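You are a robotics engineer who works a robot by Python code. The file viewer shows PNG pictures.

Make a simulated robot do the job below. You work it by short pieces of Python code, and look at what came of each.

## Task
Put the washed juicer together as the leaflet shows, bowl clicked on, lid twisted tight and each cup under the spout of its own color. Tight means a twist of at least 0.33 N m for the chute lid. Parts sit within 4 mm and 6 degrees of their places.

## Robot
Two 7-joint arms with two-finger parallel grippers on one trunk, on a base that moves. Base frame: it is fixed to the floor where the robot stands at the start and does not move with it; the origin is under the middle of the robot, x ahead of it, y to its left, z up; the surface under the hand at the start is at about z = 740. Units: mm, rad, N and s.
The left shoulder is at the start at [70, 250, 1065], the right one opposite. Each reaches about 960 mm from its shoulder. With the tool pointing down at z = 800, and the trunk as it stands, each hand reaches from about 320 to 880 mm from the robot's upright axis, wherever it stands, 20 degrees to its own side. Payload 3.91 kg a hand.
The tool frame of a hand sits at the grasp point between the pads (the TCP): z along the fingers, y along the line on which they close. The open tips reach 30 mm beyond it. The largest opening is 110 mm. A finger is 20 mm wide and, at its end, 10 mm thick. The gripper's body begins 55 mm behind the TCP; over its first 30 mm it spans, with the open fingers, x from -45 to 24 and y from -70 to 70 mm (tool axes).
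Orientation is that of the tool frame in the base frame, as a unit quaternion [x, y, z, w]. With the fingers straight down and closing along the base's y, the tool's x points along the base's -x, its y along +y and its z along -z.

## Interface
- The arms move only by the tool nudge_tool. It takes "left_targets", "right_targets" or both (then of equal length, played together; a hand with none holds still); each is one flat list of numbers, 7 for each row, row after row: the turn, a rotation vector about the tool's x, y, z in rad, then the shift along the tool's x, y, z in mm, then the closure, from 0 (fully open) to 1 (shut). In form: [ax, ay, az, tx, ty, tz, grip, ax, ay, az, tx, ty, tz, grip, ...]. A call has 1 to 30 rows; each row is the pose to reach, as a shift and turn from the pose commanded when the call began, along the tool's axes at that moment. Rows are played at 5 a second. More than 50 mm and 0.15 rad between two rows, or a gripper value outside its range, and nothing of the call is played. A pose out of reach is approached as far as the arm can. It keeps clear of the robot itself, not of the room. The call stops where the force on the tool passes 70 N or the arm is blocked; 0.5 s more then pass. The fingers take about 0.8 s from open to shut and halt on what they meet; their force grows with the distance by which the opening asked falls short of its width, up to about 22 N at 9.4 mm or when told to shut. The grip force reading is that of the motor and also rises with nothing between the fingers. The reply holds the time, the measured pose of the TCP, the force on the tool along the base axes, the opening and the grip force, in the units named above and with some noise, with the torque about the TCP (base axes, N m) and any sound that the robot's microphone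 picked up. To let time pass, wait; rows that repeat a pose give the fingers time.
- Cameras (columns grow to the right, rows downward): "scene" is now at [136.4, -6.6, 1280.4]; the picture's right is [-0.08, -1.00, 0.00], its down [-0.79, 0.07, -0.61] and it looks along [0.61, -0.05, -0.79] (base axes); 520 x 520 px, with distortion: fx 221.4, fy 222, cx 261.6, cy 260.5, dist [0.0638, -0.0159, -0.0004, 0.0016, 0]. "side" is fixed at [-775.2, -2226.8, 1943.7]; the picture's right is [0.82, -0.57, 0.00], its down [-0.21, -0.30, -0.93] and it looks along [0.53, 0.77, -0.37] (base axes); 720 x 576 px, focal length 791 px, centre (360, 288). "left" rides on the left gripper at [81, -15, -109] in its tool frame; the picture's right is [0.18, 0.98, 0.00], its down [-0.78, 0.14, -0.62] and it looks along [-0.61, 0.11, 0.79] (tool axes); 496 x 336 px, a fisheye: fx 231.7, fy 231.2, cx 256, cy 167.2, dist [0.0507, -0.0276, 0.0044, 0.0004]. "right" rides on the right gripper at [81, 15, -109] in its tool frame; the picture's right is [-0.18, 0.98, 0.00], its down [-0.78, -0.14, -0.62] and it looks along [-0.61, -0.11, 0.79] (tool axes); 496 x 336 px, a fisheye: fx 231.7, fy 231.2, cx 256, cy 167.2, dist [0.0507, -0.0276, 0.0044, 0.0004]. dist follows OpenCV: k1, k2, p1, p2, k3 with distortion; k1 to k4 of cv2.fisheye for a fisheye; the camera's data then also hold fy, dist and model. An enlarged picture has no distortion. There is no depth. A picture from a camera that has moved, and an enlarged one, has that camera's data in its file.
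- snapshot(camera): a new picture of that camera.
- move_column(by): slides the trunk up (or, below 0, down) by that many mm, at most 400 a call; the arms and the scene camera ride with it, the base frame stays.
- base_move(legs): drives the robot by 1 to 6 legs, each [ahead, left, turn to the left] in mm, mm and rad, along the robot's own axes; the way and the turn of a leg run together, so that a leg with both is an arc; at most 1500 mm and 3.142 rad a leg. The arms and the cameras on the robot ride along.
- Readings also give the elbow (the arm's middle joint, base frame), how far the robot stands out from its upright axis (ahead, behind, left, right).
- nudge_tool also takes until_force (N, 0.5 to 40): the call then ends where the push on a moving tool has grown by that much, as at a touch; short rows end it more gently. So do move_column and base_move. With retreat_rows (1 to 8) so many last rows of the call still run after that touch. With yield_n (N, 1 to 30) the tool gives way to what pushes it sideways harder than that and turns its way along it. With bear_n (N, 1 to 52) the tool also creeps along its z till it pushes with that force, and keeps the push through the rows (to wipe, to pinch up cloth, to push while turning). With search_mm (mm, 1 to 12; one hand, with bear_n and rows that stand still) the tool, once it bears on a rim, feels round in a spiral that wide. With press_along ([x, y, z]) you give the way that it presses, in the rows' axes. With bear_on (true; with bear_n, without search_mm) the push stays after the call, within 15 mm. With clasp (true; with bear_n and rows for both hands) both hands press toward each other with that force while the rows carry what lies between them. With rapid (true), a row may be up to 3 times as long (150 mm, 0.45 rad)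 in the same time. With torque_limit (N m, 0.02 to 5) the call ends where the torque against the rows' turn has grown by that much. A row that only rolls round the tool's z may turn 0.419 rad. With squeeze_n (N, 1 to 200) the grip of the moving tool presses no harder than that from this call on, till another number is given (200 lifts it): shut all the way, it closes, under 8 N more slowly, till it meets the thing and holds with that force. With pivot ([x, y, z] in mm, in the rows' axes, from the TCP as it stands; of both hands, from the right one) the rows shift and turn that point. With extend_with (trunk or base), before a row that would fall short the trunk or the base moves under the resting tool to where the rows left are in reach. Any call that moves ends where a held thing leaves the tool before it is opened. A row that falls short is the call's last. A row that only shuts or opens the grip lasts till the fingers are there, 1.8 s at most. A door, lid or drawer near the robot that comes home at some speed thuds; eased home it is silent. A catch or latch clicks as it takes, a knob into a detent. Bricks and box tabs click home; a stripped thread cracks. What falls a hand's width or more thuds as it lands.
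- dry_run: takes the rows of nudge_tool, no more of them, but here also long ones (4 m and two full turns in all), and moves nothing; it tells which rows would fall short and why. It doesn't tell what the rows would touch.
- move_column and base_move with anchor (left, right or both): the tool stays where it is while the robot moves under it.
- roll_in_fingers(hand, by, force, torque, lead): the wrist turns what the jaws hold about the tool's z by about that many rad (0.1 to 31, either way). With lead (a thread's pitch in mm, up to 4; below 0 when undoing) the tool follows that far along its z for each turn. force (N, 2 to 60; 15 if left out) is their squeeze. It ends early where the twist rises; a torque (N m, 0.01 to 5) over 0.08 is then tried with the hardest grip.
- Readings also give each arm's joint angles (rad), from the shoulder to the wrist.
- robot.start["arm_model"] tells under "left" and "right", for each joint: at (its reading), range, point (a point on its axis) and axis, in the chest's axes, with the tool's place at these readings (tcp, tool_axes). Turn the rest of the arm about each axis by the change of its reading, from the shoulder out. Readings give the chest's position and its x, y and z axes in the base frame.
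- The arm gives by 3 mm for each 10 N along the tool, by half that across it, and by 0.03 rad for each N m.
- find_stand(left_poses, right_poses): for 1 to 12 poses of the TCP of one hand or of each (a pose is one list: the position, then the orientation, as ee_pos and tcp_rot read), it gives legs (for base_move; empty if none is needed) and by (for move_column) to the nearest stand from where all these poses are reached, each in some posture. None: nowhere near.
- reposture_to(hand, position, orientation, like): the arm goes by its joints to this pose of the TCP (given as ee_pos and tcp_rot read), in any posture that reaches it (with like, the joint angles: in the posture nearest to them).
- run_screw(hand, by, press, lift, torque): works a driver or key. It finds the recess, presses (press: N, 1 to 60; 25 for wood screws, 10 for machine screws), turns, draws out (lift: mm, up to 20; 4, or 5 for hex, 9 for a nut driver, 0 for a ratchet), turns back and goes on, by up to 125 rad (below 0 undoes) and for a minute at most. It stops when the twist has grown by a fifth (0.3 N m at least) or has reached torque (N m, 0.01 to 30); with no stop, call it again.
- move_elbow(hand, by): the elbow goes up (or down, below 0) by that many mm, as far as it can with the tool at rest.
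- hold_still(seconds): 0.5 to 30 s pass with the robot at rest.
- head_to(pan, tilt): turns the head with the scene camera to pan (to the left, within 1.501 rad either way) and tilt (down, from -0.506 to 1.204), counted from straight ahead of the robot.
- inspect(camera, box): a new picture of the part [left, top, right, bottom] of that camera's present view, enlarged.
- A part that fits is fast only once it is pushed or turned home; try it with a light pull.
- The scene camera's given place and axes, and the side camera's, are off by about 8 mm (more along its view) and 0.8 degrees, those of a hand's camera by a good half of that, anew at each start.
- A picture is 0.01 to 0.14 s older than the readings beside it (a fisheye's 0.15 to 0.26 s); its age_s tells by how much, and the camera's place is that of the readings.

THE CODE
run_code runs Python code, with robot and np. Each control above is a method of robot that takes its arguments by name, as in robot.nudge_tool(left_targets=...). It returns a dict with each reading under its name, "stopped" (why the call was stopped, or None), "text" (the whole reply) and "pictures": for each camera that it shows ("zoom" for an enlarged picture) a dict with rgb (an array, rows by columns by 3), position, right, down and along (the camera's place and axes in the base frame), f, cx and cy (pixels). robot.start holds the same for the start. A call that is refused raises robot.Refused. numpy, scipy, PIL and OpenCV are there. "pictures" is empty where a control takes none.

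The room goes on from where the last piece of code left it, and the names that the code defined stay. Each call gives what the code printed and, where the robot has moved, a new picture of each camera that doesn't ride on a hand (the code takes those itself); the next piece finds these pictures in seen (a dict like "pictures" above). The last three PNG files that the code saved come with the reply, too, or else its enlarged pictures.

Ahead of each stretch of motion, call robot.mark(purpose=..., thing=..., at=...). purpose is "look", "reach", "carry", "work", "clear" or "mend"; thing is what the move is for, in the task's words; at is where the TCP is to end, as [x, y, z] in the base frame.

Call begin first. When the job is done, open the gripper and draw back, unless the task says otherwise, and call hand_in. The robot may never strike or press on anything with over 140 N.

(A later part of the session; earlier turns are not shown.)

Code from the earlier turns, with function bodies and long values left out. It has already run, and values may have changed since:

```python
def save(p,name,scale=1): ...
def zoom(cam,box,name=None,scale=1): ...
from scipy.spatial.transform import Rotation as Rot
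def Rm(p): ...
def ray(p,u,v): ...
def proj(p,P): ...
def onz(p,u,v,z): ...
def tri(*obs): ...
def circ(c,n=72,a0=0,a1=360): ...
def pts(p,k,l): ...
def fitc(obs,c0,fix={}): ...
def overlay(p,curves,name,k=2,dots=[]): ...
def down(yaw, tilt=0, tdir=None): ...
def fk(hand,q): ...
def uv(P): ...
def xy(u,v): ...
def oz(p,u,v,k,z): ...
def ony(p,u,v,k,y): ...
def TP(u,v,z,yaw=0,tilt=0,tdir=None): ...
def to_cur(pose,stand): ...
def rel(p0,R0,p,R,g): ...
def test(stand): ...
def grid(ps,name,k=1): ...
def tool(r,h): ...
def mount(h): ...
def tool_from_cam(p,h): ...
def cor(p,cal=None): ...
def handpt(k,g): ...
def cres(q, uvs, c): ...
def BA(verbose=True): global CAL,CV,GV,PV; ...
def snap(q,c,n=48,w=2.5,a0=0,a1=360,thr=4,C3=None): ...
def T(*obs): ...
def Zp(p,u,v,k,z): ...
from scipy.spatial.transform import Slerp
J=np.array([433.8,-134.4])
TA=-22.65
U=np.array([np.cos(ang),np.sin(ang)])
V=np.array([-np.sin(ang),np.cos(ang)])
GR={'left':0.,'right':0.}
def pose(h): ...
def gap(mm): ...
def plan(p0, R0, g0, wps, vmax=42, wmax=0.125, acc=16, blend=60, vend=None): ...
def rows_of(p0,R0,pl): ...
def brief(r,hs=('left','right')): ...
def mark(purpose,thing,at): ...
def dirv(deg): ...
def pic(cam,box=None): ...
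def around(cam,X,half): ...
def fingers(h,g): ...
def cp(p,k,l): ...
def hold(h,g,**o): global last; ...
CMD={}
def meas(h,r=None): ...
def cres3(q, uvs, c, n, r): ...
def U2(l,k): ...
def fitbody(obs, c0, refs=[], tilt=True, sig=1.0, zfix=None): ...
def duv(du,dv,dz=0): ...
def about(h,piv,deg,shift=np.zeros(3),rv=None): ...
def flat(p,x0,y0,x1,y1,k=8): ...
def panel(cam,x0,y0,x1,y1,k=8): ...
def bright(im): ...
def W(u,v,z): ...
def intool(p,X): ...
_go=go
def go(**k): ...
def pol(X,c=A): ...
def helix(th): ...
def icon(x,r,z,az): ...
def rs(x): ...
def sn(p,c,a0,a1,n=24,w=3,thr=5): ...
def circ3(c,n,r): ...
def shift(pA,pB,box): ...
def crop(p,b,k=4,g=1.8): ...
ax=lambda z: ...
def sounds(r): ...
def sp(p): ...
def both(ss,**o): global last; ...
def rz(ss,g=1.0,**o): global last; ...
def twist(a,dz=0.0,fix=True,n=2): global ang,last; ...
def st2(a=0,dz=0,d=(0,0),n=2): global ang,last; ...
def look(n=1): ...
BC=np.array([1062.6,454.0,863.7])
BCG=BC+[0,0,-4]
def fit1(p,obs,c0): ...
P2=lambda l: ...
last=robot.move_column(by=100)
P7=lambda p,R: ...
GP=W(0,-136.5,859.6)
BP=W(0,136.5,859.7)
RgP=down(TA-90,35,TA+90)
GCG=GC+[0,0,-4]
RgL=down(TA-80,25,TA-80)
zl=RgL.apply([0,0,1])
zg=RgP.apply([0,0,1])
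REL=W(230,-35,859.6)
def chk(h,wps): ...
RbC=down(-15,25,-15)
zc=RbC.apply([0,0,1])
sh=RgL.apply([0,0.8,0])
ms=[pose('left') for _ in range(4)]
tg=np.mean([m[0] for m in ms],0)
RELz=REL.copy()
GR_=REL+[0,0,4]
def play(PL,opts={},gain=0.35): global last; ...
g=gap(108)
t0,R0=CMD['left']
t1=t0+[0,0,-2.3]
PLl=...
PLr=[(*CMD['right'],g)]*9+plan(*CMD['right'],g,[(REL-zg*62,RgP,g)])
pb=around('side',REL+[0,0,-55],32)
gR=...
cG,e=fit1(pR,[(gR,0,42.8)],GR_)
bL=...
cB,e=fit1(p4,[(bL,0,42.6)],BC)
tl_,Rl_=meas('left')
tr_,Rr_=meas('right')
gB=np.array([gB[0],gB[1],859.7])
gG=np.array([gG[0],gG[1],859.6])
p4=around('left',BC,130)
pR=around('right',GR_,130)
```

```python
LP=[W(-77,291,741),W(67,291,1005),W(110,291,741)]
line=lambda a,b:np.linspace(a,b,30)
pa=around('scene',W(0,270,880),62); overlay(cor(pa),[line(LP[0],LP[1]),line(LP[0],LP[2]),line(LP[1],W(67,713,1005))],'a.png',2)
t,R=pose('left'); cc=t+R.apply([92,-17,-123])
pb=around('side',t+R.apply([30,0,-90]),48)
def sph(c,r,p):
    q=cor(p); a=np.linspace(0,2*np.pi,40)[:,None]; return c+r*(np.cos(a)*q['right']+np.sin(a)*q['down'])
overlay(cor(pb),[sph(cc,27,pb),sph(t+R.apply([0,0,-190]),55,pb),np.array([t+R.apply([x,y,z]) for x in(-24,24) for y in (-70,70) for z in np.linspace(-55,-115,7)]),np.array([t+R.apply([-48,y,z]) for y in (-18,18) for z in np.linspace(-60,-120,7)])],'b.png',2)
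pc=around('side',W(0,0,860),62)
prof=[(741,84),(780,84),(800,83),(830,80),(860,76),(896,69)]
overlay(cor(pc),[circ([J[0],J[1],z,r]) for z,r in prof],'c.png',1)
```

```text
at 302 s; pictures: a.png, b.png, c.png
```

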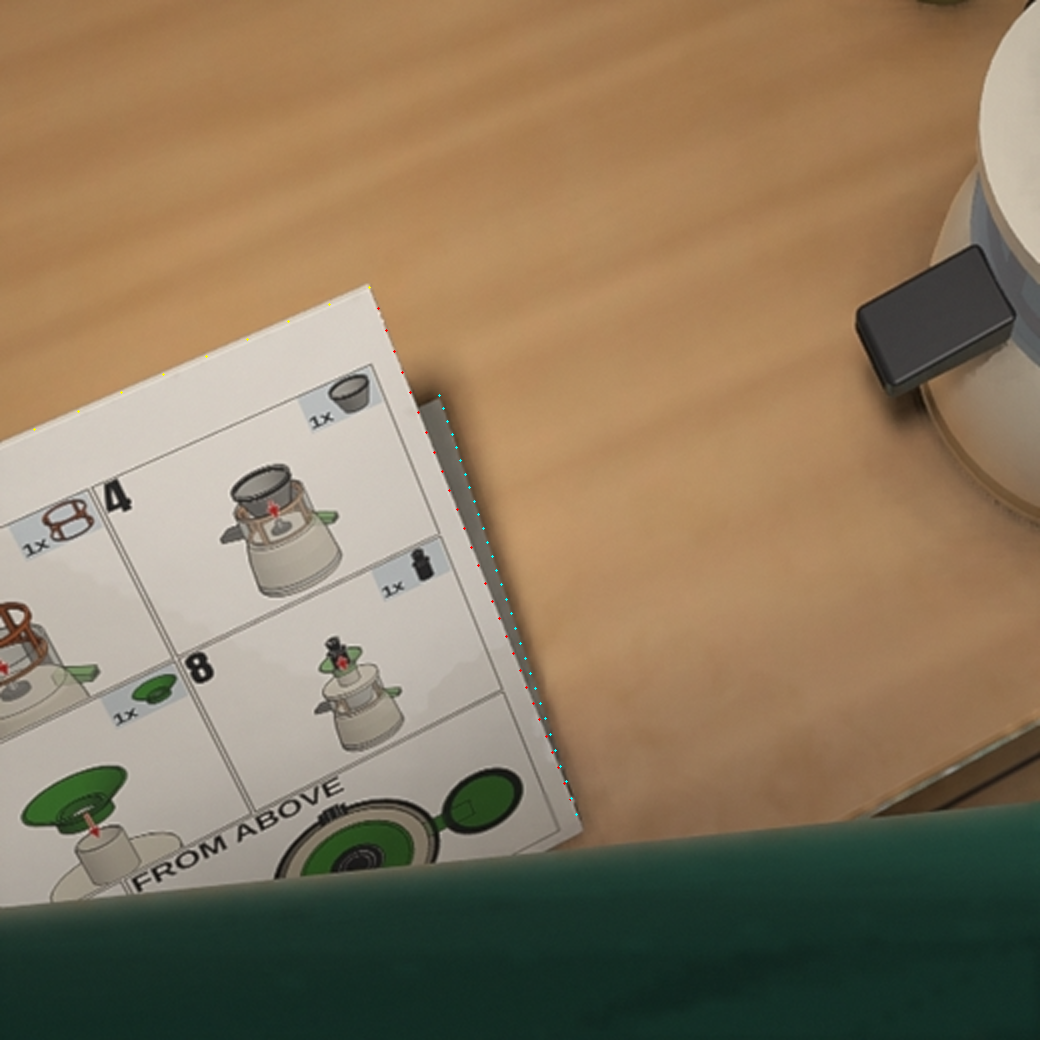

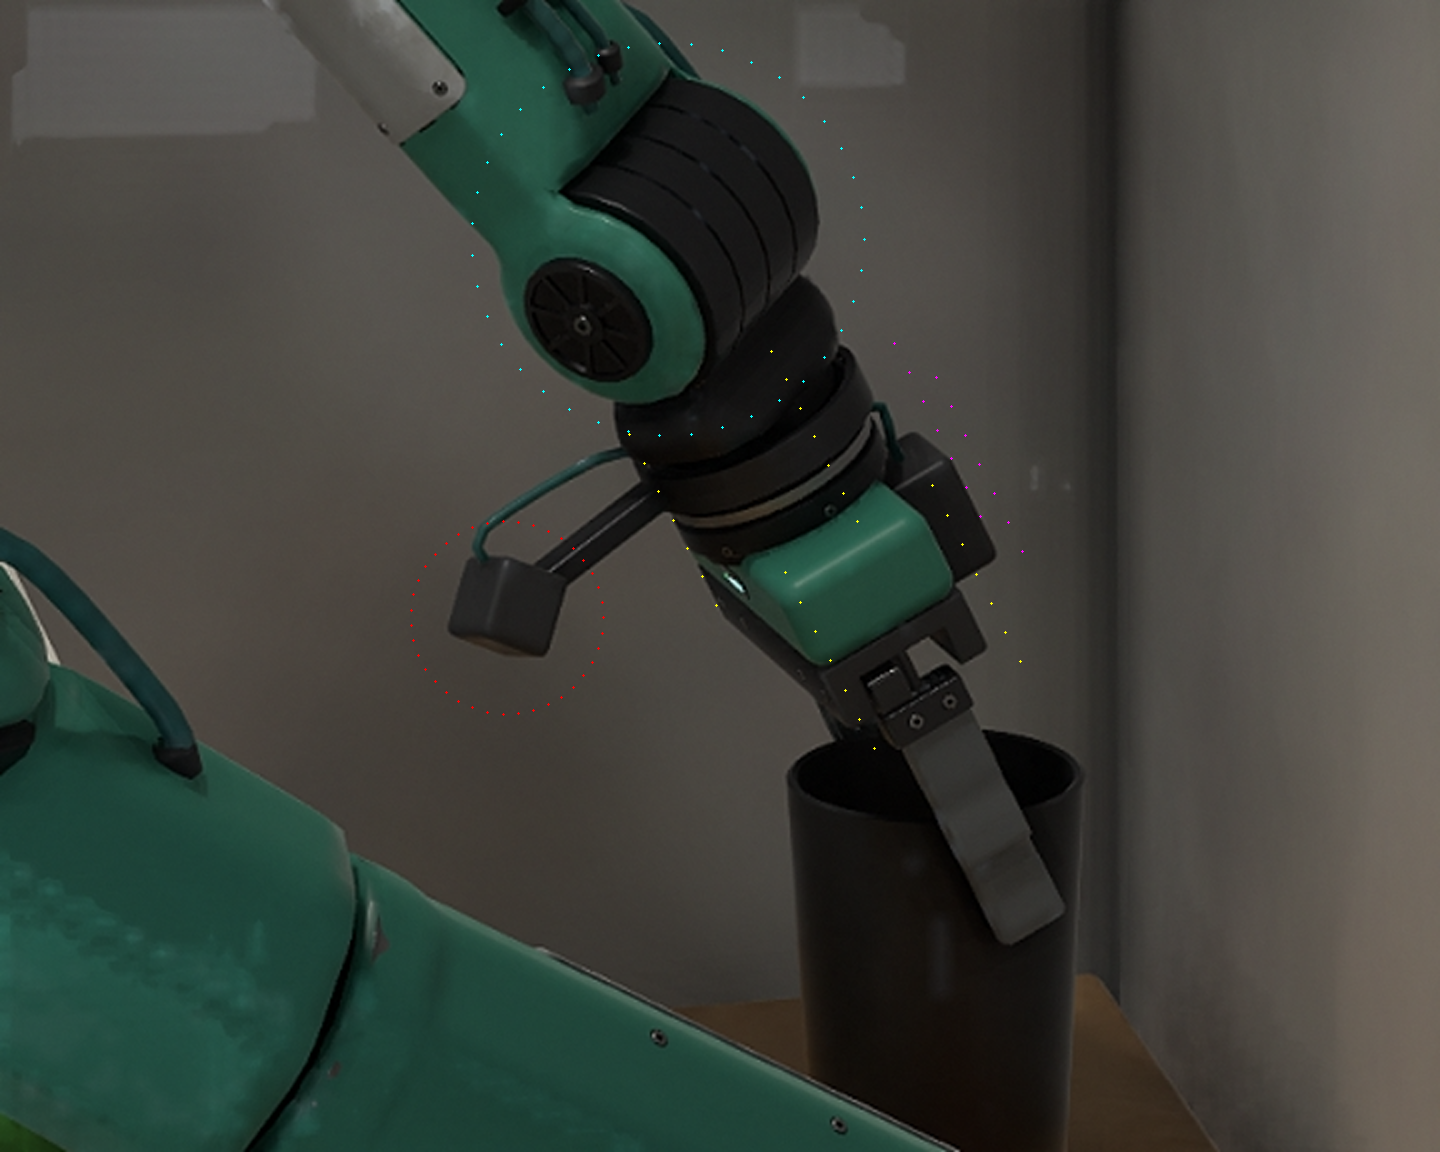

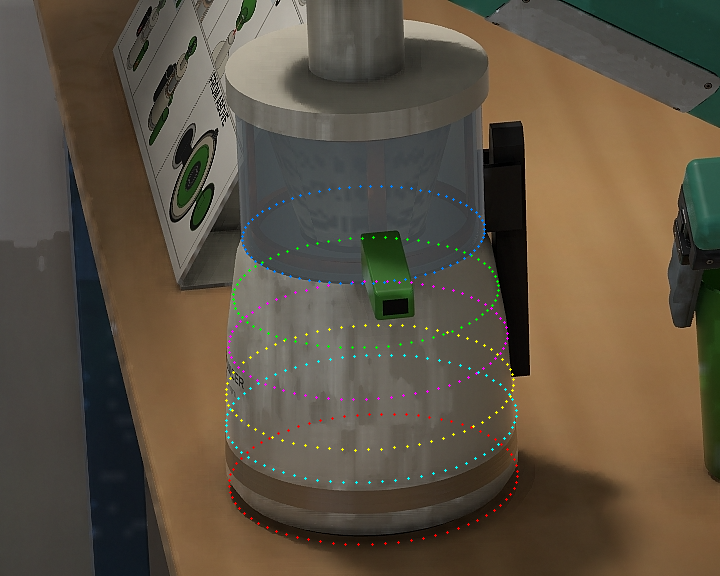

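```python
def boxpts(x,y,z,s=6):
    g=np.meshgrid(*[np.linspace(a,b,max(2,int((b-a)/s)+1)) for a,b in (x,y,z)],indexing='ij'); return np.stack(g,-1).reshape(-1,3)
def handpts(g,sy):
    P={}
    P['fing']=(np.vstack([boxpts((-10,10),(g/2,g/2+10),(5,30),5)*[1,s,1] for s in(1,-1)]+[boxpts((-10,10),(g/2,g/2+16),(-55,5),5)*[1,s,1] for s in(1,-1)]),0)
    P['body']=(np.vstack([boxpts((-22,22),(-70,70),(-105,-55)),boxpts((-45,-22),(-18,18),(-105,-58))]),0)
    P['neck']=(np.array([[0,0,z] for z in(-115,-135,-155.)]),38); P['wrist']=(np.array([[0,0,-190.]]),55)
    P['cam']=(np.array([[92,17*sy,-123.]]),20); P['arm']=(np.linspace([35,0,-130],[92,17*sy,-135],8),12)
    return P
ca,sa=np.cos(np.radians(TA)),np.sin(np.radians(TA))
def UVZ(X): d=X[:,:2]-np.array(J[:2]); return d[:,0]*ca+d[:,1]*sa,-d[:,0]*sa+d[:,1]*ca,X[:,2]
def dbox(u,v,z,b): return np.linalg.norm(np.stack([np.maximum(np.maximum(lo-x,x-hi),0) for x,(lo,hi) in zip((u,v,z),b)]),axis=0)
def dscene(X):
    u,v,z=UVZ(X); r=np.hypot(u,v)
    Rz=np.interp(z,[741,790,830,860,896,984,985,1000,1001,1050,1070,1097,1098,1126,1127],[84,84,80,76,70,70,74,74,31,31,33,58,18,18,0])
    D={'juicer':r-Rz,'post':dbox(u,v,z,[(70,95),(-18,18),(800,956)])}
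    top=np.interp(np.abs(v),[70,124],[925,914]); 
    D['spout']=np.linalg.norm(np.stack([np.maximum(np.abs(u)-np.where(v>0,18,13),0),np.maximum(np.abs(v)-125,0),np.maximum(np.maximum(top-20-z,z-top),0)]),axis=0)
    a=np.array([-77,741.]); d=np.array([144,264.]); L=np.linalg.norm(d); d/=L; s=np.clip((u-a[0])*d[0]+(z-a[1])*d[1],0,L)
    D['leaf']=np.hypot(np.hypot(u-a[0]-s*d[0],z-a[1]-s*d[1]),np.maximum(np.maximum(291-v,v-713),0))-3
    return D
def clear(PL,sy,g=85,cup=True):
    best={}; HP=handpts(g,sy)
    for i in range(len(PL)):
        for f in ([0.25,0.5,0.75,1] if i else [1]):
            p=PL[i][0] if i==0 else PL[i-1][0]*(1-f)+PL[i][0]*f; R=PL[i][1] if i==0 else Slerp([0,1],Rot.concatenate([PL[i-1][1],PL[i][1]]))(f)
            S={k:(p+R.apply(X),rad) for k,(X,rad) in HP.items()}
            if cup: S['cup']=(np.vstack([circ([p[0],p[1],p[2]+4-h,42.8-h*6/123],24) for h in (0,30,60,90,123)]),0)
            for k,(X,rad) in S.items():
                for n,d in dscene(X).items():
                    m=float(d.min()-rad)
                    if m<best.get((k,n),(1e9,))[0]: best[(k,n)]=(round(m),i)
    return sorted([(v,k) for k,v in best.items()])[:5]
tl0,Rl0=CMD['left']; tr0,Rr0=CMD['right']
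def lpath(phi):
    y=TA-90-phi; R=lambda a:down(a,25,a)
    return [(W(350,765,884),RbC,1.0,20),(W(285,480,884),R(-70),1.0,120),(W(215,175,880),R(y+8),1.0,110),(W(40,150,870),R(y),1.0,40),(W(0,136.5,867),R(y),1.0)]
for phi in (0,15,22,30,38):
    PL=plan(tl0,Rl0,1.0,lpath(phi),vmax=44,acc=10,vend=7); y=TA-90-phi; Rf=down(y,25,y); zf=Rf.apply([0,0,1])
    print(phi,len(PL),clear(PL,-1)); print('    open',clear([(BP,Rf),(BP-zf*20+[0,0,10],Rf),(BP-zf*45+[0,0,40],Rf)],-1,97,False))
wr=[(W(226,-45,872),RgP,1.0,10),(W(150,-152,872),RgP,1.0,80),(W(25,-150,870),RgP,1.0,25),(W(0,-136.5,867),RgP,1.0)]
PLr=plan(tr0,Rr0,1.0,wr,vmax=30,acc=9,vend=7); print(len(PLr),clear(PLr,1)); print('    open',clear([(GP,RgP),(GP-zg*80,RgP)],1,100,False))
```

```text
0 25 [((-18, 21), ('cam', 'leaf')), ((-15, 21), ('arm', 'leaf')), ((11, 20), ('wrist', 'leaf')), ((14, 24), ('cup', 'juicer')), ((18, 22), ('fing', 'spout'))]
    open [((14, 0), ('body', 'spout')), ((20, 0), ('cam', 'leaf')), ((31, 0), ('arm', 'leaf')), ((31, 2), ('fing', 'spout')), ((40, 0), ('neck', 'spout'))]
15 25 [((-9, 22), ('cam', 'leaf')), ((-7, 22), ('arm', 'leaf')), ((14, 24), ('cup', 'juicer')), ((15, 20), ('wrist', 'leaf')), ((16, 24), ('body', 'spout'))]
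    open [((-3, 1), ('cam', 'leaf')), ((4, 0), ('arm', 'leaf')), ((11, 0), ('body', 'spout')), ((27, 2), ('fing', 'spout')), ((32, 0), ('fing', 'juicer'))]
22 26 [((-1, 24), ('cam', 'leaf')), ((2, 25), ('arm', 'leaf')), ((14, 25), ('body', 'spout')), ((14, 25), ('cup', 'juicer')), ((19, 22), ('wrist', 'leaf'))]
    open [((-8, 1), ('cam', 'leaf')), ((-2, 1), ('arm', 'leaf')), ((9, 0), ('body', 'spout')), ((25, 2), ('fing', 'spout')), ((26, 0), ('fing', 'juicer'))]
30 27 [((11, 26), ('cam', 'leaf')), ((13, 26), ('body', 'spout')), ((14, 26), ('arm', 'leaf')), ((14, 26), ('cup', 'juicer')), ((20, 23), ('cup', 'spout'))]
    open [((-8, 2), ('cam', 'leaf')), ((-3, 2), ('arm', 'leaf')), ((6, 0), ('body', 'spout')), ((18, 0), ('fing', 'juicer')), ((21, 2), ('fing', 'spout'))]
38 28 [((12, 27), ('body', 'spout')), ((13, 27), ('fing', 'juicer')), ((14, 27), ('cup', 'juicer')), ((17, 27), ('fing', 'spout')), ((20, 24), ('cup', 'spout'))]
    open [((5, 0), ('body', 'spout')), ((5, 2), ('cam', 'leaf')), ((10, 0), ('fing', 'juicer')), ((12, 2), ('arm', 'leaf')), ((17, 2), ('fing', 'spout'))]
13 [((14, 12), ('cup', 'juicer')), ((20, 9), ('cup', 'spout')), ((22, 10), ('fing', 'spout')), ((27, 12), ('body', 'spout')), ((41, 12), ('fing', 'juicer'))]
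    open [((25, 0), ('body', 'spout')), ((42, 1), ('fing', 'spout')), ((43, 0), ('fing', 'juicer')), ((49, 0), ('neck', 'spout')), ((79, 0), ('cam', 'spout'))]
at 302 s; pictures: none, as the robot has not moved
```

```python
def lpath(phi):
    y=TA-90-phi; R=lambda a:down(a,25,a)
    return [(W(335,700,930),R(-25),1.0,70),(W(260,400,1000),R(-70),1.0,120),(W(150,200,1000),R(y),1.0,80),(W(15,196,990),R(y),1.0,55),(W(-12,192,868),R(y),1.0,22),(W(0,136.5,865),R(y),1.0)]
for phi in (-10,-15,-22):
    PL=plan(tl0,Rl0,1.0,lpath(phi),vmax=44,acc=11,vend=7); y=TA-90-phi; Rf=down(y,25,y); zf=Rf.apply([0,0,1])
    print(phi,len(PL),clear(PL,-1)); print('    open',clear([(BP,Rf),(BP-zf*40,Rf),(BP-zf*100,Rf)],-1,100,False))
    print(robot.dry_run(left_targets=rows_of(*CMD['left'],PL))['text'])
print(np.round([np.r_[uv(p[0]),p[0][2]] for p in PL[:4]]))
```

```text
-10 26 [((14, 25), ('cup', 'juicer')), ((15, 25), ('body', 'spout')), ((20, 21), ('body', 'leaf')), ((21, 22), ('cup', 'spout')), ((25, 25), ('fing', 'spout'))]
    open [((12, 0), ('body', 'spout')), ((33, 2), ('fing', 'spout')), ((37, 0), ('fing', 'juicer')), ((40, 0), ('neck', 'spout')), ((41, 0), ('cam', 'leaf'))]
every row is in reach
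-15 26 [((14, 25), ('body', 'spout')), ((14, 25), ('cup', 'juicer')), ((16, 21), ('body', 'leaf')), ((21, 22), ('cup', 'spout')), ((24, 25), ('fing', 'spout'))]
    open [((11, 0), ('body', 'spout')), ((31, 0), ('fing', 'spout')), ((32, 0), ('fing', 'juicer')), ((39, 0), ('neck', 'spout')), ((47, 0), ('body', 'juicer'))]
every row is in reach
-22 26 [((12, 25), ('body', 'spout')), ((14, 25), ('cup', 'juicer')), ((16, 21), ('body', 'leaf')), ((21, 22), ('cup', 'spout')), ((22, 25), ('fing', 'spout'))]
    open [((9, 0), ('body', 'spout')), ((26, 0), ('fing', 'juicer')), ((30, 2), ('fing', 'spout')), ((37, 0), ('neck', 'spout')), ((45, 0), ('body', 'juicer'))]
every row is in reach
[[354. 776. 865.]
 [351. 761. 878.]
 [345. 738. 897.]
 [336. 704. 919.]]
at 302 s; pictures: scene, side
```

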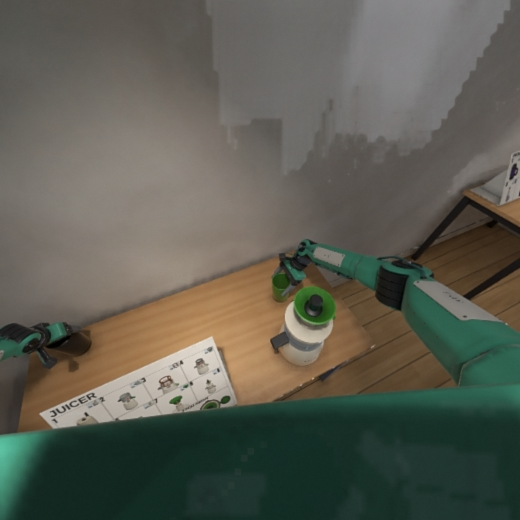

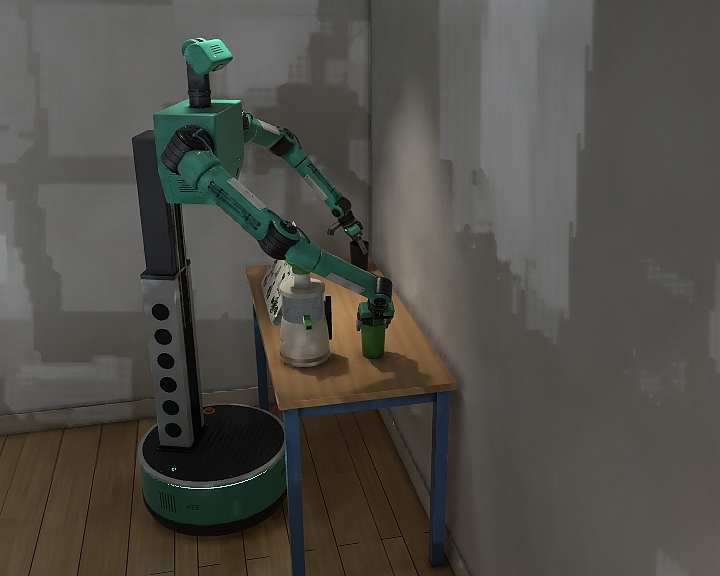

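```python
y=TA-80; Rr_=lambda a:down(a,25,a); RbP=Rr_(y); zb=RbP.apply([0,0,1])
wl=[(W(350,768,890),RbC,1.0,25),(W(262,400,1005),Rr_(-68),1.0,130),(W(150,200,1002),RbP,1.0,80),(W(4,192,995),RbP,1.0,55),(W(-16,190,868),RbP,1.0,22),(W(0,137,864.5),RbP,1.0)]
wr=[(W(226,-45,873),RgP,1.0,10),(W(150,-152,872),RgP,1.0,80),(W(25,-150,870),RgP,1.0,25),(W(0,-137,864.5),RgP,1.0)]
PLl=plan(tl0,Rl0,1.0,wl,vmax=42,acc=11,vend=5); PLr=plan(tr0,Rr0,1.0,wr,vmax=24,acc=8,vend=5)
print(len(PLl),clear(PLl,-1)); print(len(PLr),clear(PLr,1))
assert clear(PLl,-1)[0][0][0]>=12 and clear(PLr,1)[0][0][0]>=12
mark('carry','cups',BP)
play({'left':PLl,'right':PLr})
cB=W(0,136.5,868); cG=W(0,-136.5,868)
pS=around('scene',W(0,0,850),62); pF=around('side',W(0,-60,830),52)
cs=[circ([*cB,42.6]),circ([*cG,42.8]),circ([cB[0],cB[1],745,36.5]),circ([cG[0],cG[1],745,36.5])]
overlay(cor(pS),cs,'a.png',2); overlay(cor(pF),cs,'b.png',2)
```

```text
28 [((15, 27), ('body', 'spout')), ((15, 27), ('cup', 'juicer')), ((21, 23), ('cup', 'spout')), ((23, 22), ('body', 'leaf')), ((25, 27), ('fing', 'spout'))]
15 [((15, 14), ('cup', 'juicer')), ((20, 11), ('cup', 'spout')), ((23, 12), ('fing', 'spout')), ((27, 14), ('body', 'spout')), ((42, 14), ('fing', 'juicer'))]
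left pos [488.7, -8.3, 862.7] F [0.1, 0.0, -1.1] T [-0.03, -0.03, -0.02] gap 84.3 gf 22.3 q [0.656, 0.367, -1.702, 1.716, 0.377, -0.944, 0.593] elbow [723.9, 350.2, 1144.0]
right pos [380.8, -259.8, 863.0] F [-0.2, -0.5, -0.4] T [0.0, -0.02, -0.01] gap 84.9 gf 22.3 q [0.757, 0.923, -1.541, 1.388, -1.206, 0.88, -1.822] elbow [57.4, -303.9, 1261.7]
stopped: None | clock 309.0 | ["left joints allow a turn about the tool's z of: [4.538, -3.665]", "right joints allow a turn about the tool's z of: [5.411, -1.222]"]
left meas [488.3   -7.48 862.19] err [ 1.74  0.48 -2.31] [ 0.24 -0.11  0.11]
right meas [ 380.61 -259.52  863.87] err [-0.43  1.31 -0.63] [ 0.25 -0.08 -0.07]
at 309 s; pictures: scene, side, a.png, b.png
```

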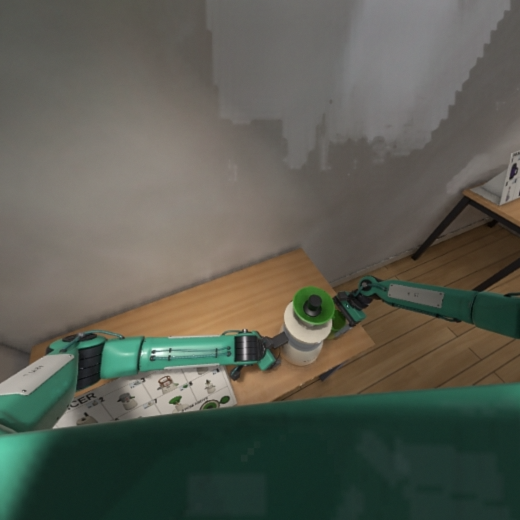

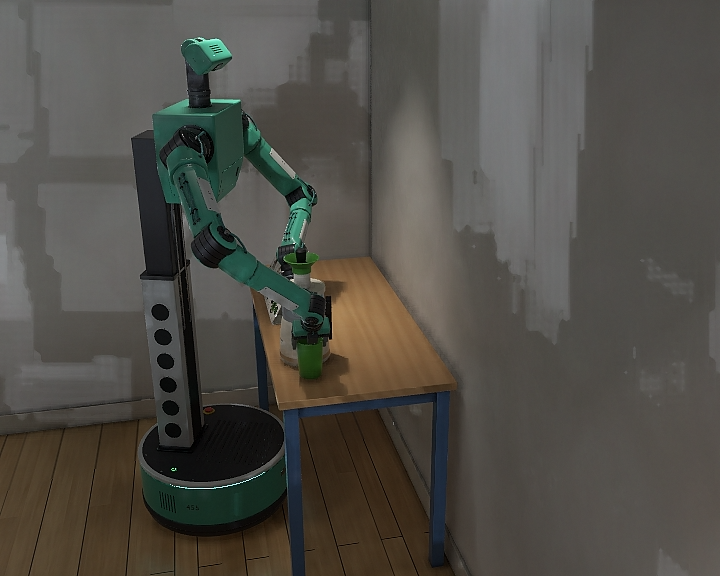

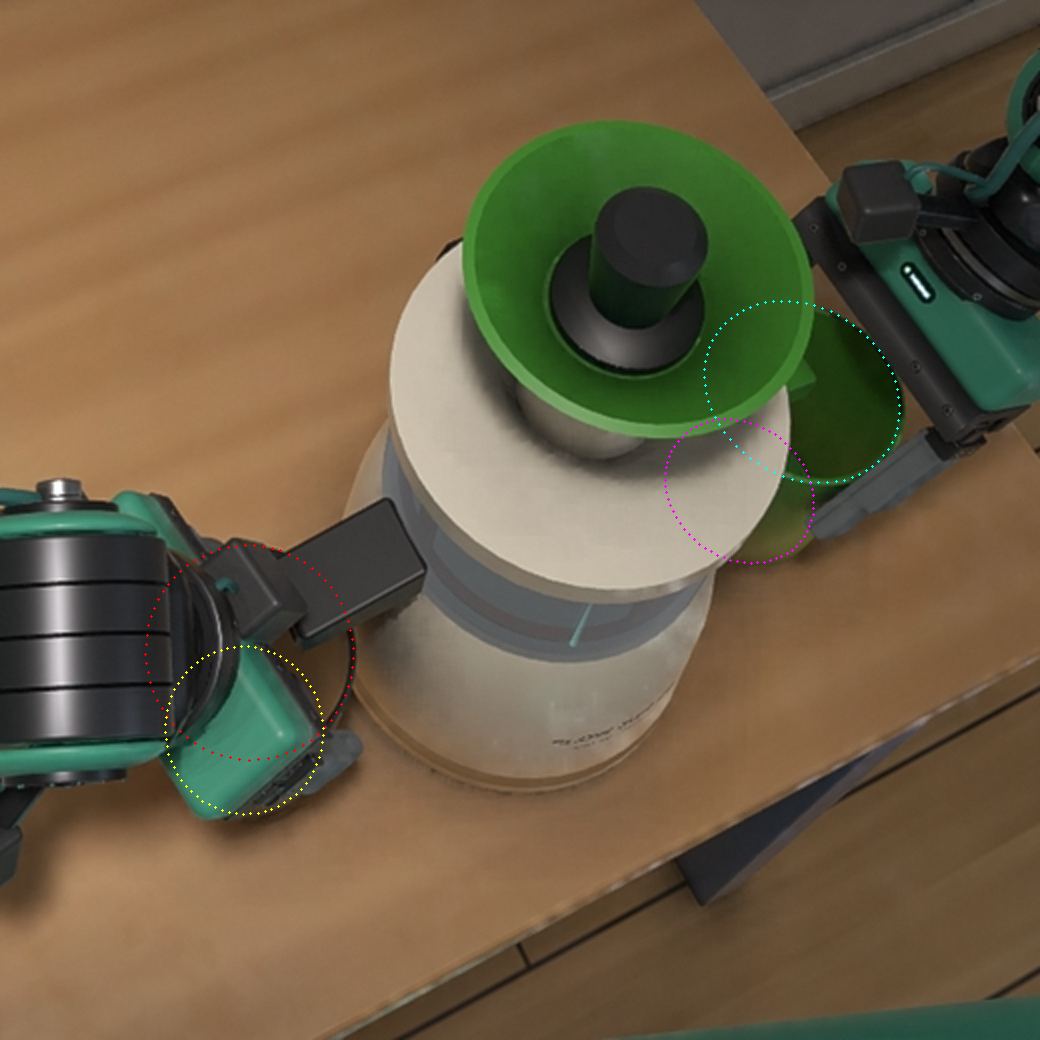

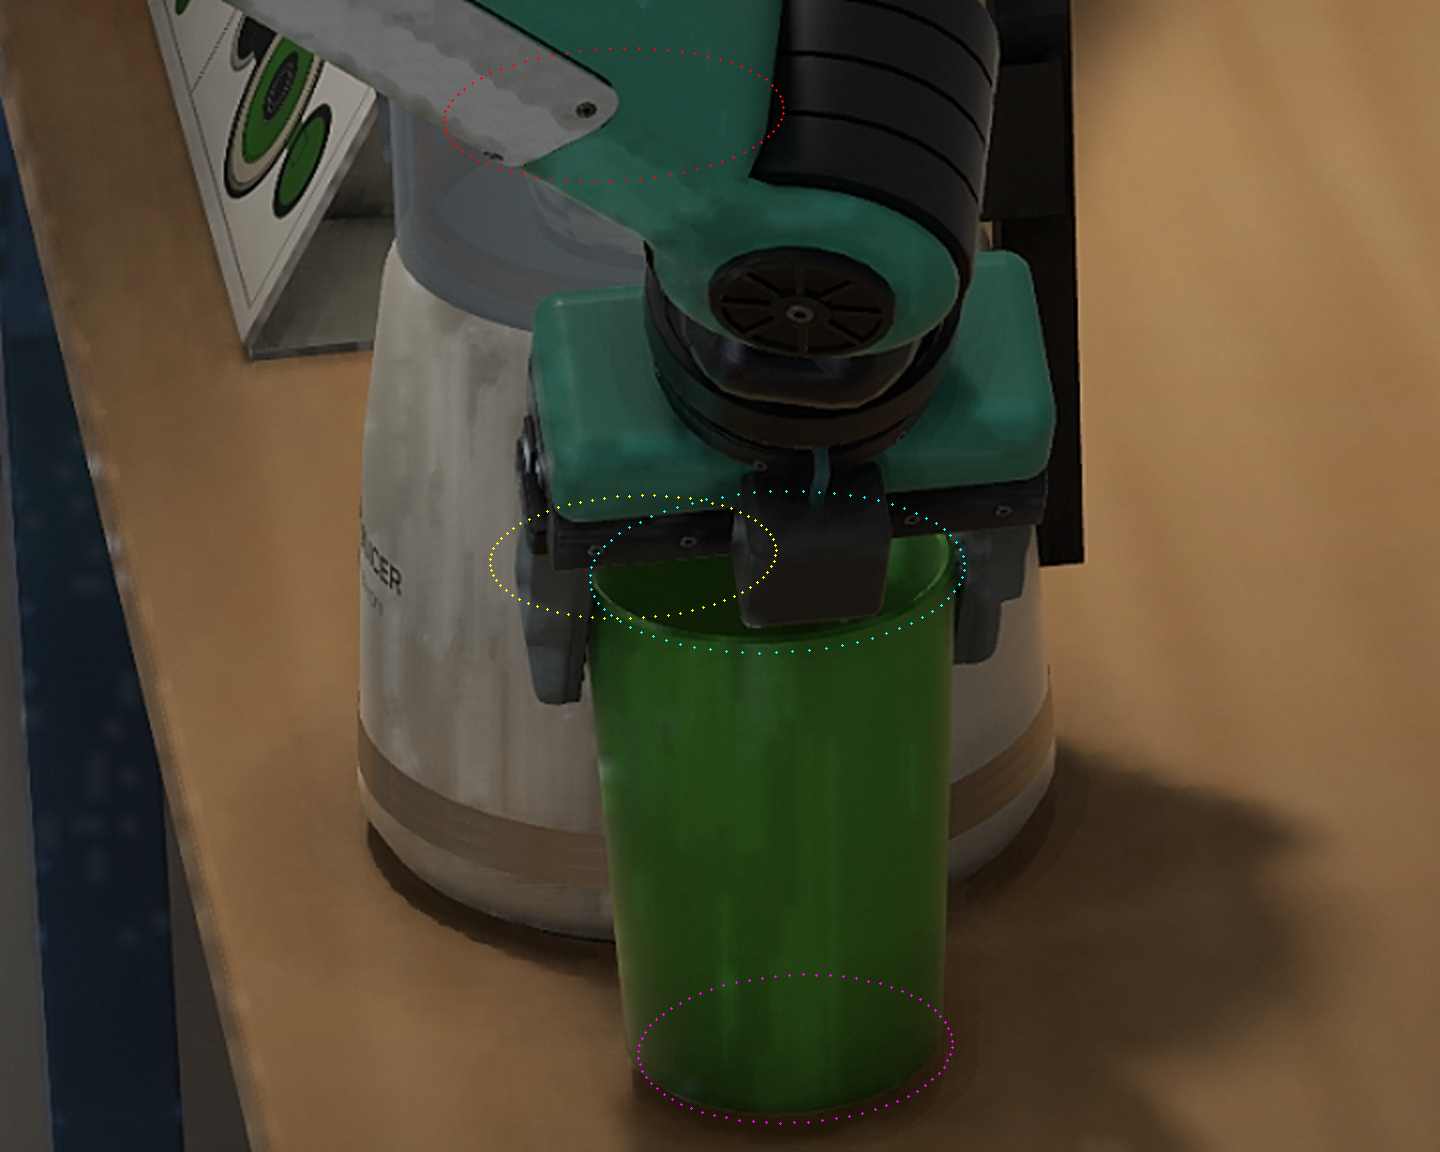

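```python
import inspect as _i
print(CMD, GR)
print(BP,GP,zb,zg)
for c in ('left','right','scene','side'):
    p=robot.snapshot(camera=c)
    from PIL import Image
    Image.fromarray(p['pictures'][c]['rgb']).save(f'/tmp/s_{c}.png') if c!='side' else None
```

```text
{'right': (array([ 380.89, -260.38,  864.28]), Rotation.from_matrix(array([[ 0.32,  0.92,  0.22],
                            [ 0.75, -0.39,  0.53],
                            [ 0.57, -0.  , -0.82]]))), 'left': (array([487.17,  -7.8 , 863.69]), Rotation.from_matrix(array([[ 0.2 ,  0.98, -0.09],
                            [ 0.89, -0.22, -0.41],
                            [-0.42,  0.  , -0.91]])))} {'left': 1.0, 'right': 1.0}
[486.37  -8.43 859.7 ] [ 381.23 -260.37  859.6 ] [-0.09 -0.41 -0.91] [ 0.22  0.53 -0.82]
at 309 s; pictures: s_left.png, s_right.png, s_scene.png
```

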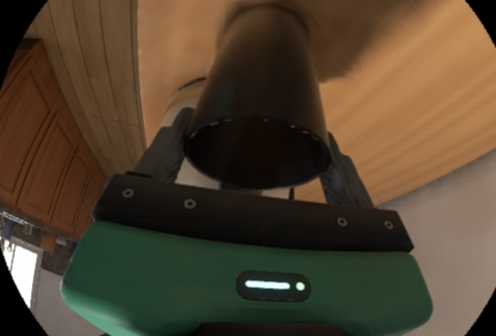

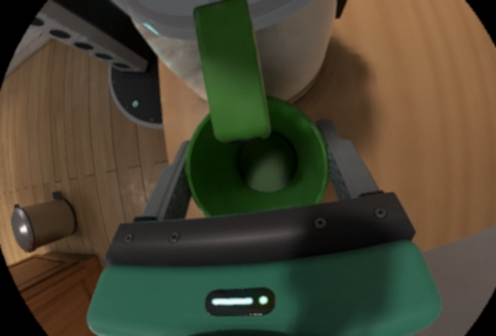

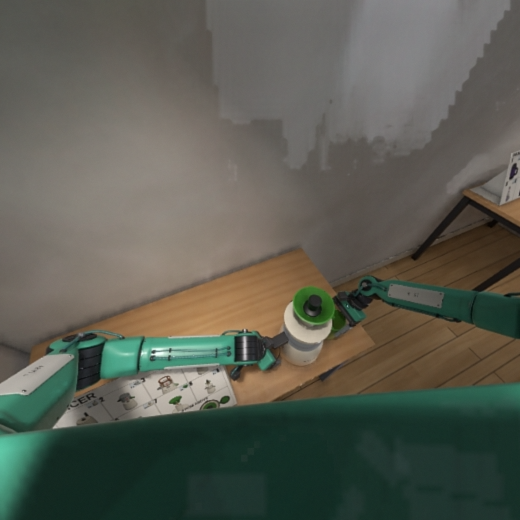

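```python
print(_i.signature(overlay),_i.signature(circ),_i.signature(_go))
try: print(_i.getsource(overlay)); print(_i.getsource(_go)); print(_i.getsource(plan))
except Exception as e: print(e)
def cupc(v,z0=740.5): return [circ(W(0,v,z0),36.8),circ(W(0,v,z0+123),42.8)]
def spl(s):
    out=[]
    for z in (896,925):
        out.append(np.array([W(0,s*r,z) for r in np.linspace(70,124,12)]))
    return out
p=pic('right',[150,0,370,220]); overlay(cor(p),cupc(-136.5)+spl(-1),'/tmp/a.png',2)
p=pic('left',[150,0,370,220]); overlay(cor(p),cupc(136.5)+spl(1),'/tmp/b.png',2)
p=around('scene',W(0,0,850),55); overlay(cor(p),cupc(136.5)+spl(1)+cupc(-136.5)+spl(-1),'/tmp/c.png',2)
```

```text
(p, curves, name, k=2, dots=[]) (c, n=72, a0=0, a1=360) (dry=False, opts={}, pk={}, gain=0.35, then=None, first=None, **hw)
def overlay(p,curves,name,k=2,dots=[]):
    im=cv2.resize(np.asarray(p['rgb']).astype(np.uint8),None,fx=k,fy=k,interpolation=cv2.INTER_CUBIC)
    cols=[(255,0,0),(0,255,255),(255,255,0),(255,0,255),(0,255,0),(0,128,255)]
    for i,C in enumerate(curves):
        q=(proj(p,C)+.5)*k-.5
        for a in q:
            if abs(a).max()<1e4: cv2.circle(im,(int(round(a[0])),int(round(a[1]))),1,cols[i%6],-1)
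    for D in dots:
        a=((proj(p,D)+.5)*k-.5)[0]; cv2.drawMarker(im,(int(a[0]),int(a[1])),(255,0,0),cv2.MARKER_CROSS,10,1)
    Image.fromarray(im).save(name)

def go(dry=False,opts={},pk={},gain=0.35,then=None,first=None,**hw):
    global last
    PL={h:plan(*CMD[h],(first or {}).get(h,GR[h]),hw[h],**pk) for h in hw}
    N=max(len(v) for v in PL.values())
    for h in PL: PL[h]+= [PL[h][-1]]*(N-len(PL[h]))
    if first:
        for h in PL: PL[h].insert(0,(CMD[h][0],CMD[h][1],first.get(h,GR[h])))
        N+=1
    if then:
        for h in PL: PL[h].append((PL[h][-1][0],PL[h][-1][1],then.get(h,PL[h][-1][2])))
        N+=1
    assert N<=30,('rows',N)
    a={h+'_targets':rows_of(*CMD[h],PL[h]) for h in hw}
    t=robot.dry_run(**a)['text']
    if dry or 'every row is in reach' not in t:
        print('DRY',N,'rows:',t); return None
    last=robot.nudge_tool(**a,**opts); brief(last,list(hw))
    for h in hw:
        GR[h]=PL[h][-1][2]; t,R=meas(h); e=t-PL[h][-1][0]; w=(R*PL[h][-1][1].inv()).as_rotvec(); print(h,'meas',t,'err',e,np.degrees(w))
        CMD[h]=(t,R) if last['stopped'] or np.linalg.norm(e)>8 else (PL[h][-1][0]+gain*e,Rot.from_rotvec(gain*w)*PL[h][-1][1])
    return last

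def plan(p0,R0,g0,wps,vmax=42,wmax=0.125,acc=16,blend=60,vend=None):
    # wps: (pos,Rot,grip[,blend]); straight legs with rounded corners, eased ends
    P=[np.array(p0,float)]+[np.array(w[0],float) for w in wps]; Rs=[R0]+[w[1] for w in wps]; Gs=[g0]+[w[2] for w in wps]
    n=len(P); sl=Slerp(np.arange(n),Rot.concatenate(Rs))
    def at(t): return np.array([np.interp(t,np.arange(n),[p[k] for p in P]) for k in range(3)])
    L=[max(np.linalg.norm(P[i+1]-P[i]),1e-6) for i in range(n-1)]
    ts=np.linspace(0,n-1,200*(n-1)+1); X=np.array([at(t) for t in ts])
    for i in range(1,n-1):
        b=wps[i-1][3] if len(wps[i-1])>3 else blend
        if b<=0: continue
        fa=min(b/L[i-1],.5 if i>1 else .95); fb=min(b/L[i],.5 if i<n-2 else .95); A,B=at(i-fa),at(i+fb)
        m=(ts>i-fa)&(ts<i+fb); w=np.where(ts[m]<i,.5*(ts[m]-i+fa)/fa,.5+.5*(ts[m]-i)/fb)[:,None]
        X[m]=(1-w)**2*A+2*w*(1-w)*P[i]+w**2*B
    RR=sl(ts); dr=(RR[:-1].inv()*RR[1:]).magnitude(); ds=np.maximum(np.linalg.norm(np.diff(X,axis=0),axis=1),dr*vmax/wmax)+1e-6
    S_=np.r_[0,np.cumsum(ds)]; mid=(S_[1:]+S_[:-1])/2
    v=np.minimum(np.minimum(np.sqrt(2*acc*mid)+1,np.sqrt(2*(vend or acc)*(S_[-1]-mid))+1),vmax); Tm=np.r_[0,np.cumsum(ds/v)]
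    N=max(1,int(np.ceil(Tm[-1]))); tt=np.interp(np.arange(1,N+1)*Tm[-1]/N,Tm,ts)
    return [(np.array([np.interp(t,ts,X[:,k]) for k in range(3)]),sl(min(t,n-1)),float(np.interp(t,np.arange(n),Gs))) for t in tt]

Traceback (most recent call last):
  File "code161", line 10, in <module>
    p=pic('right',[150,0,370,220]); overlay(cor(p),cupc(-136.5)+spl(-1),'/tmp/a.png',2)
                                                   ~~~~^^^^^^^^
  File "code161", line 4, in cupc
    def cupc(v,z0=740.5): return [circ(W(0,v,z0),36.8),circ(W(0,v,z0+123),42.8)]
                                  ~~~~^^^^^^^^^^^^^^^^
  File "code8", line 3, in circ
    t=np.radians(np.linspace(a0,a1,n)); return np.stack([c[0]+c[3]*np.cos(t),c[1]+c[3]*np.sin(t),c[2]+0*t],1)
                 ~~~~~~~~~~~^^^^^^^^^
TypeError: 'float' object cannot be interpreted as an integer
at 309 s; pictures: 1020_zoom.png
```

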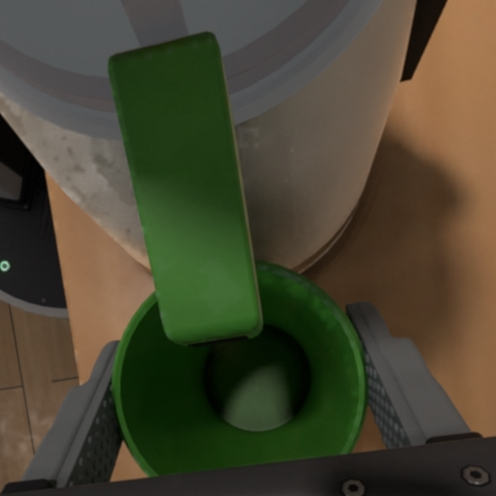

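```python
def cupc(v,z0=740.5,u=0): return [circ([*W(u,v,z0),36.8]),circ([*W(u,v,z0+123),42.8])]
def spl(s):
    out=[]
    for z in (896,925):
        out.append(np.array([W(0,s*r,z) for r in np.linspace(70,124,12)]))
    return out
p=pic('right',[150,0,370,220]); overlay(cor(p),cupc(-136.5,744.5)+spl(-1),'/tmp/a.png',2)
p=pic('left',[150,0,370,220]); overlay(cor(p),cupc(136.5,743.3)+spl(1),'/tmp/b.png',2)
p=around('scene',W(0,0,850),55); overlay(cor(p),cupc(136.5,743.3)+spl(1)+cupc(-136.5,744.5)+spl(-1),'/tmp/c.png',2)
```

```text
at 309 s; pictures: a.png, b.png, c.png
```

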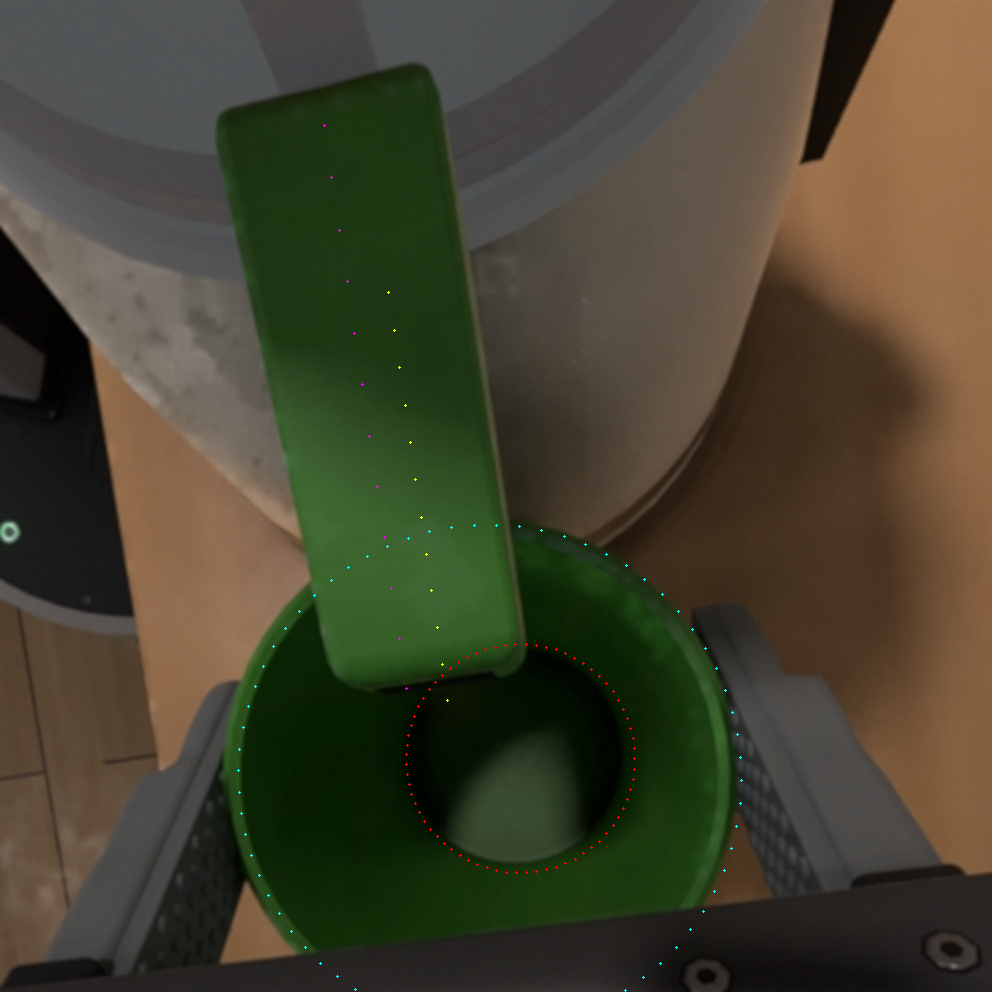

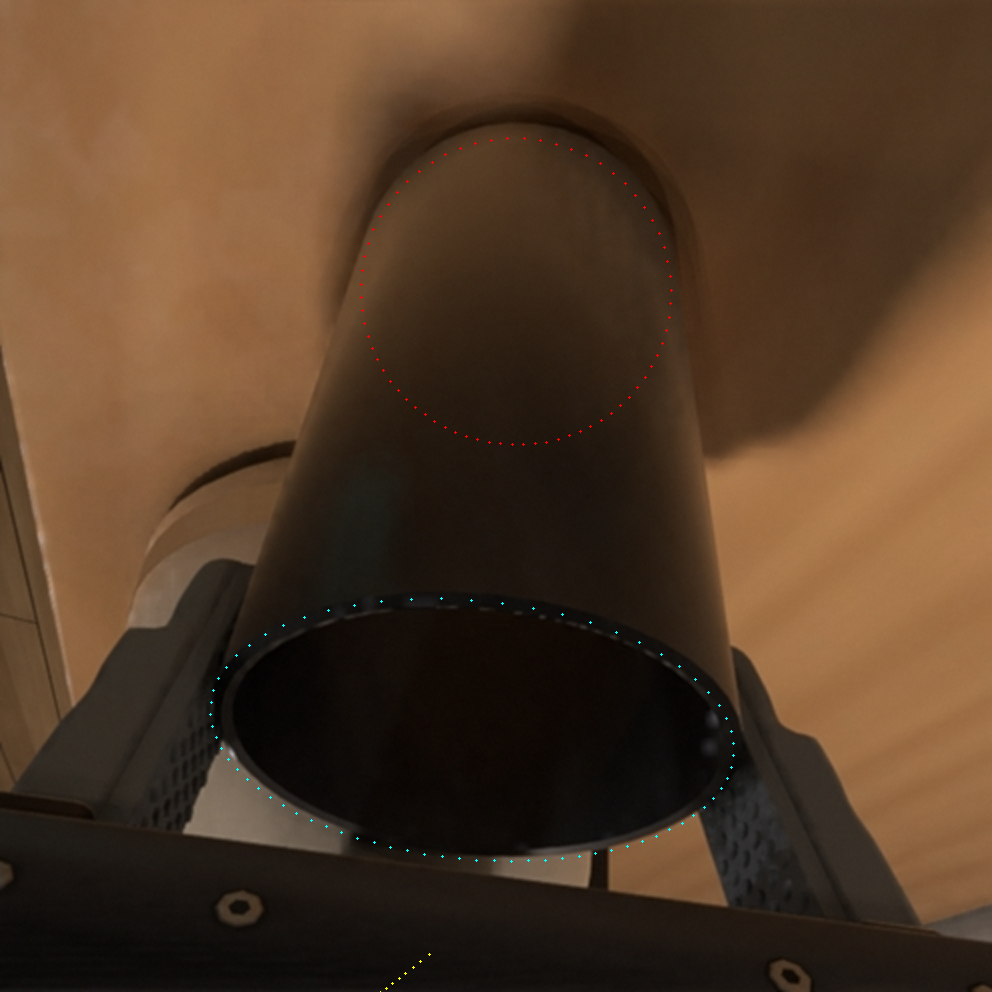

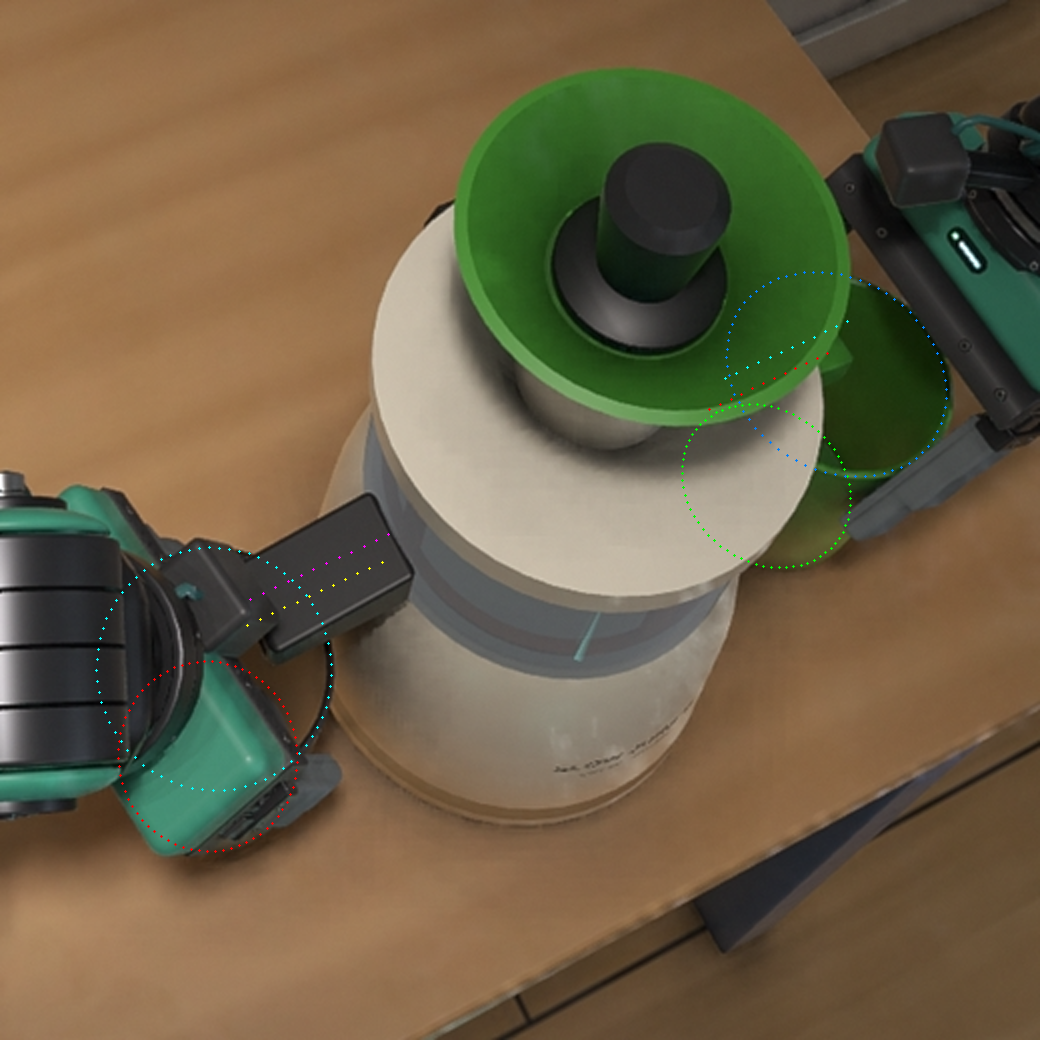

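```python
U3=np.r_[U,0]; V3=np.r_[V,0]; Z3=np.array([0,0,1.])
(pl,Rl),(pr,Rr)=CMD['left'],CMD['right']
dl=-1.2*U3-2.3*V3; dr=2.0*U3
print('before',last['left_wrist_force'],last['right_wrist_force'])
mark('carry','cups',pl+dl-3.2*Z3)
PL={'left':[(pl+dl-1.0*Z3,Rl,1.0),(pl+dl-2.4*Z3,Rl,1.0),(pl+dl-3.2*Z3,Rl,1.0)],
    'right':[(pr+dr-1.5*Z3,Rr,1.0),(pr+dr-3.4*Z3,Rr,1.0),(pr+dr-4.5*Z3,Rr,1.0)]}
play(PL)
for h in ('left','right'): print(h,uv(meas(h)[0]))
p=pic('right',[150,0,370,220]); overlay(cor(p),cupc(-136.5)+spl(-1),'/tmp/a.png',2)
p=pic('left',[150,0,370,220]); overlay(cor(p),cupc(136.5)+spl(1),'/tmp/b.png',2)
p=around('side',W(0,-136.5,810),40); overlay(cor(p),cupc(-136.5),'/tmp/c.png',2)
```

```text
before [0.1, 0.0, -1.1] [-0.2, -0.5, -0.4]
left pos [486.3, -11.3, 860.5] F [0.2, 0.7, 0.0] T [-0.06, -0.02, 0.0] gap 84.3 gf 21.9 q [0.653, 0.358, -1.7, 1.707, 0.374, -0.942, 0.593] elbow [722.4, 348.4, 1141.6]
right pos [382.8, -259.7, 858.9] F [0.1, -0.9, -1.5] T [-0.03, -0.01, -0.02] gap 84.9 gf 22.1 q [0.754, 0.911, -1.539, 1.368, -1.203, 0.881, -1.831] elbow [65.2, -305.0, 1257.0]
stopped: None | clock 310.0 | ["left joints allow a turn about the tool's z of: [4.538, -3.665]", "right joints allow a turn about the tool's z of: [5.411, -1.222]"]
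left meas [485.99 -10.74 860.59] err [ 0.81 -1.28  0.09] [ 0.03 -0.13  0.06]
right meas [ 382.38 -259.97  859.87] err [-0.36  1.17  0.09] [ 0.21 -0.05 -0.07]
left [  0.54 134.22]
right [   0.9  -135.69]
at 310 s; pictures: scene, side, a.png, b.png, c.png
```

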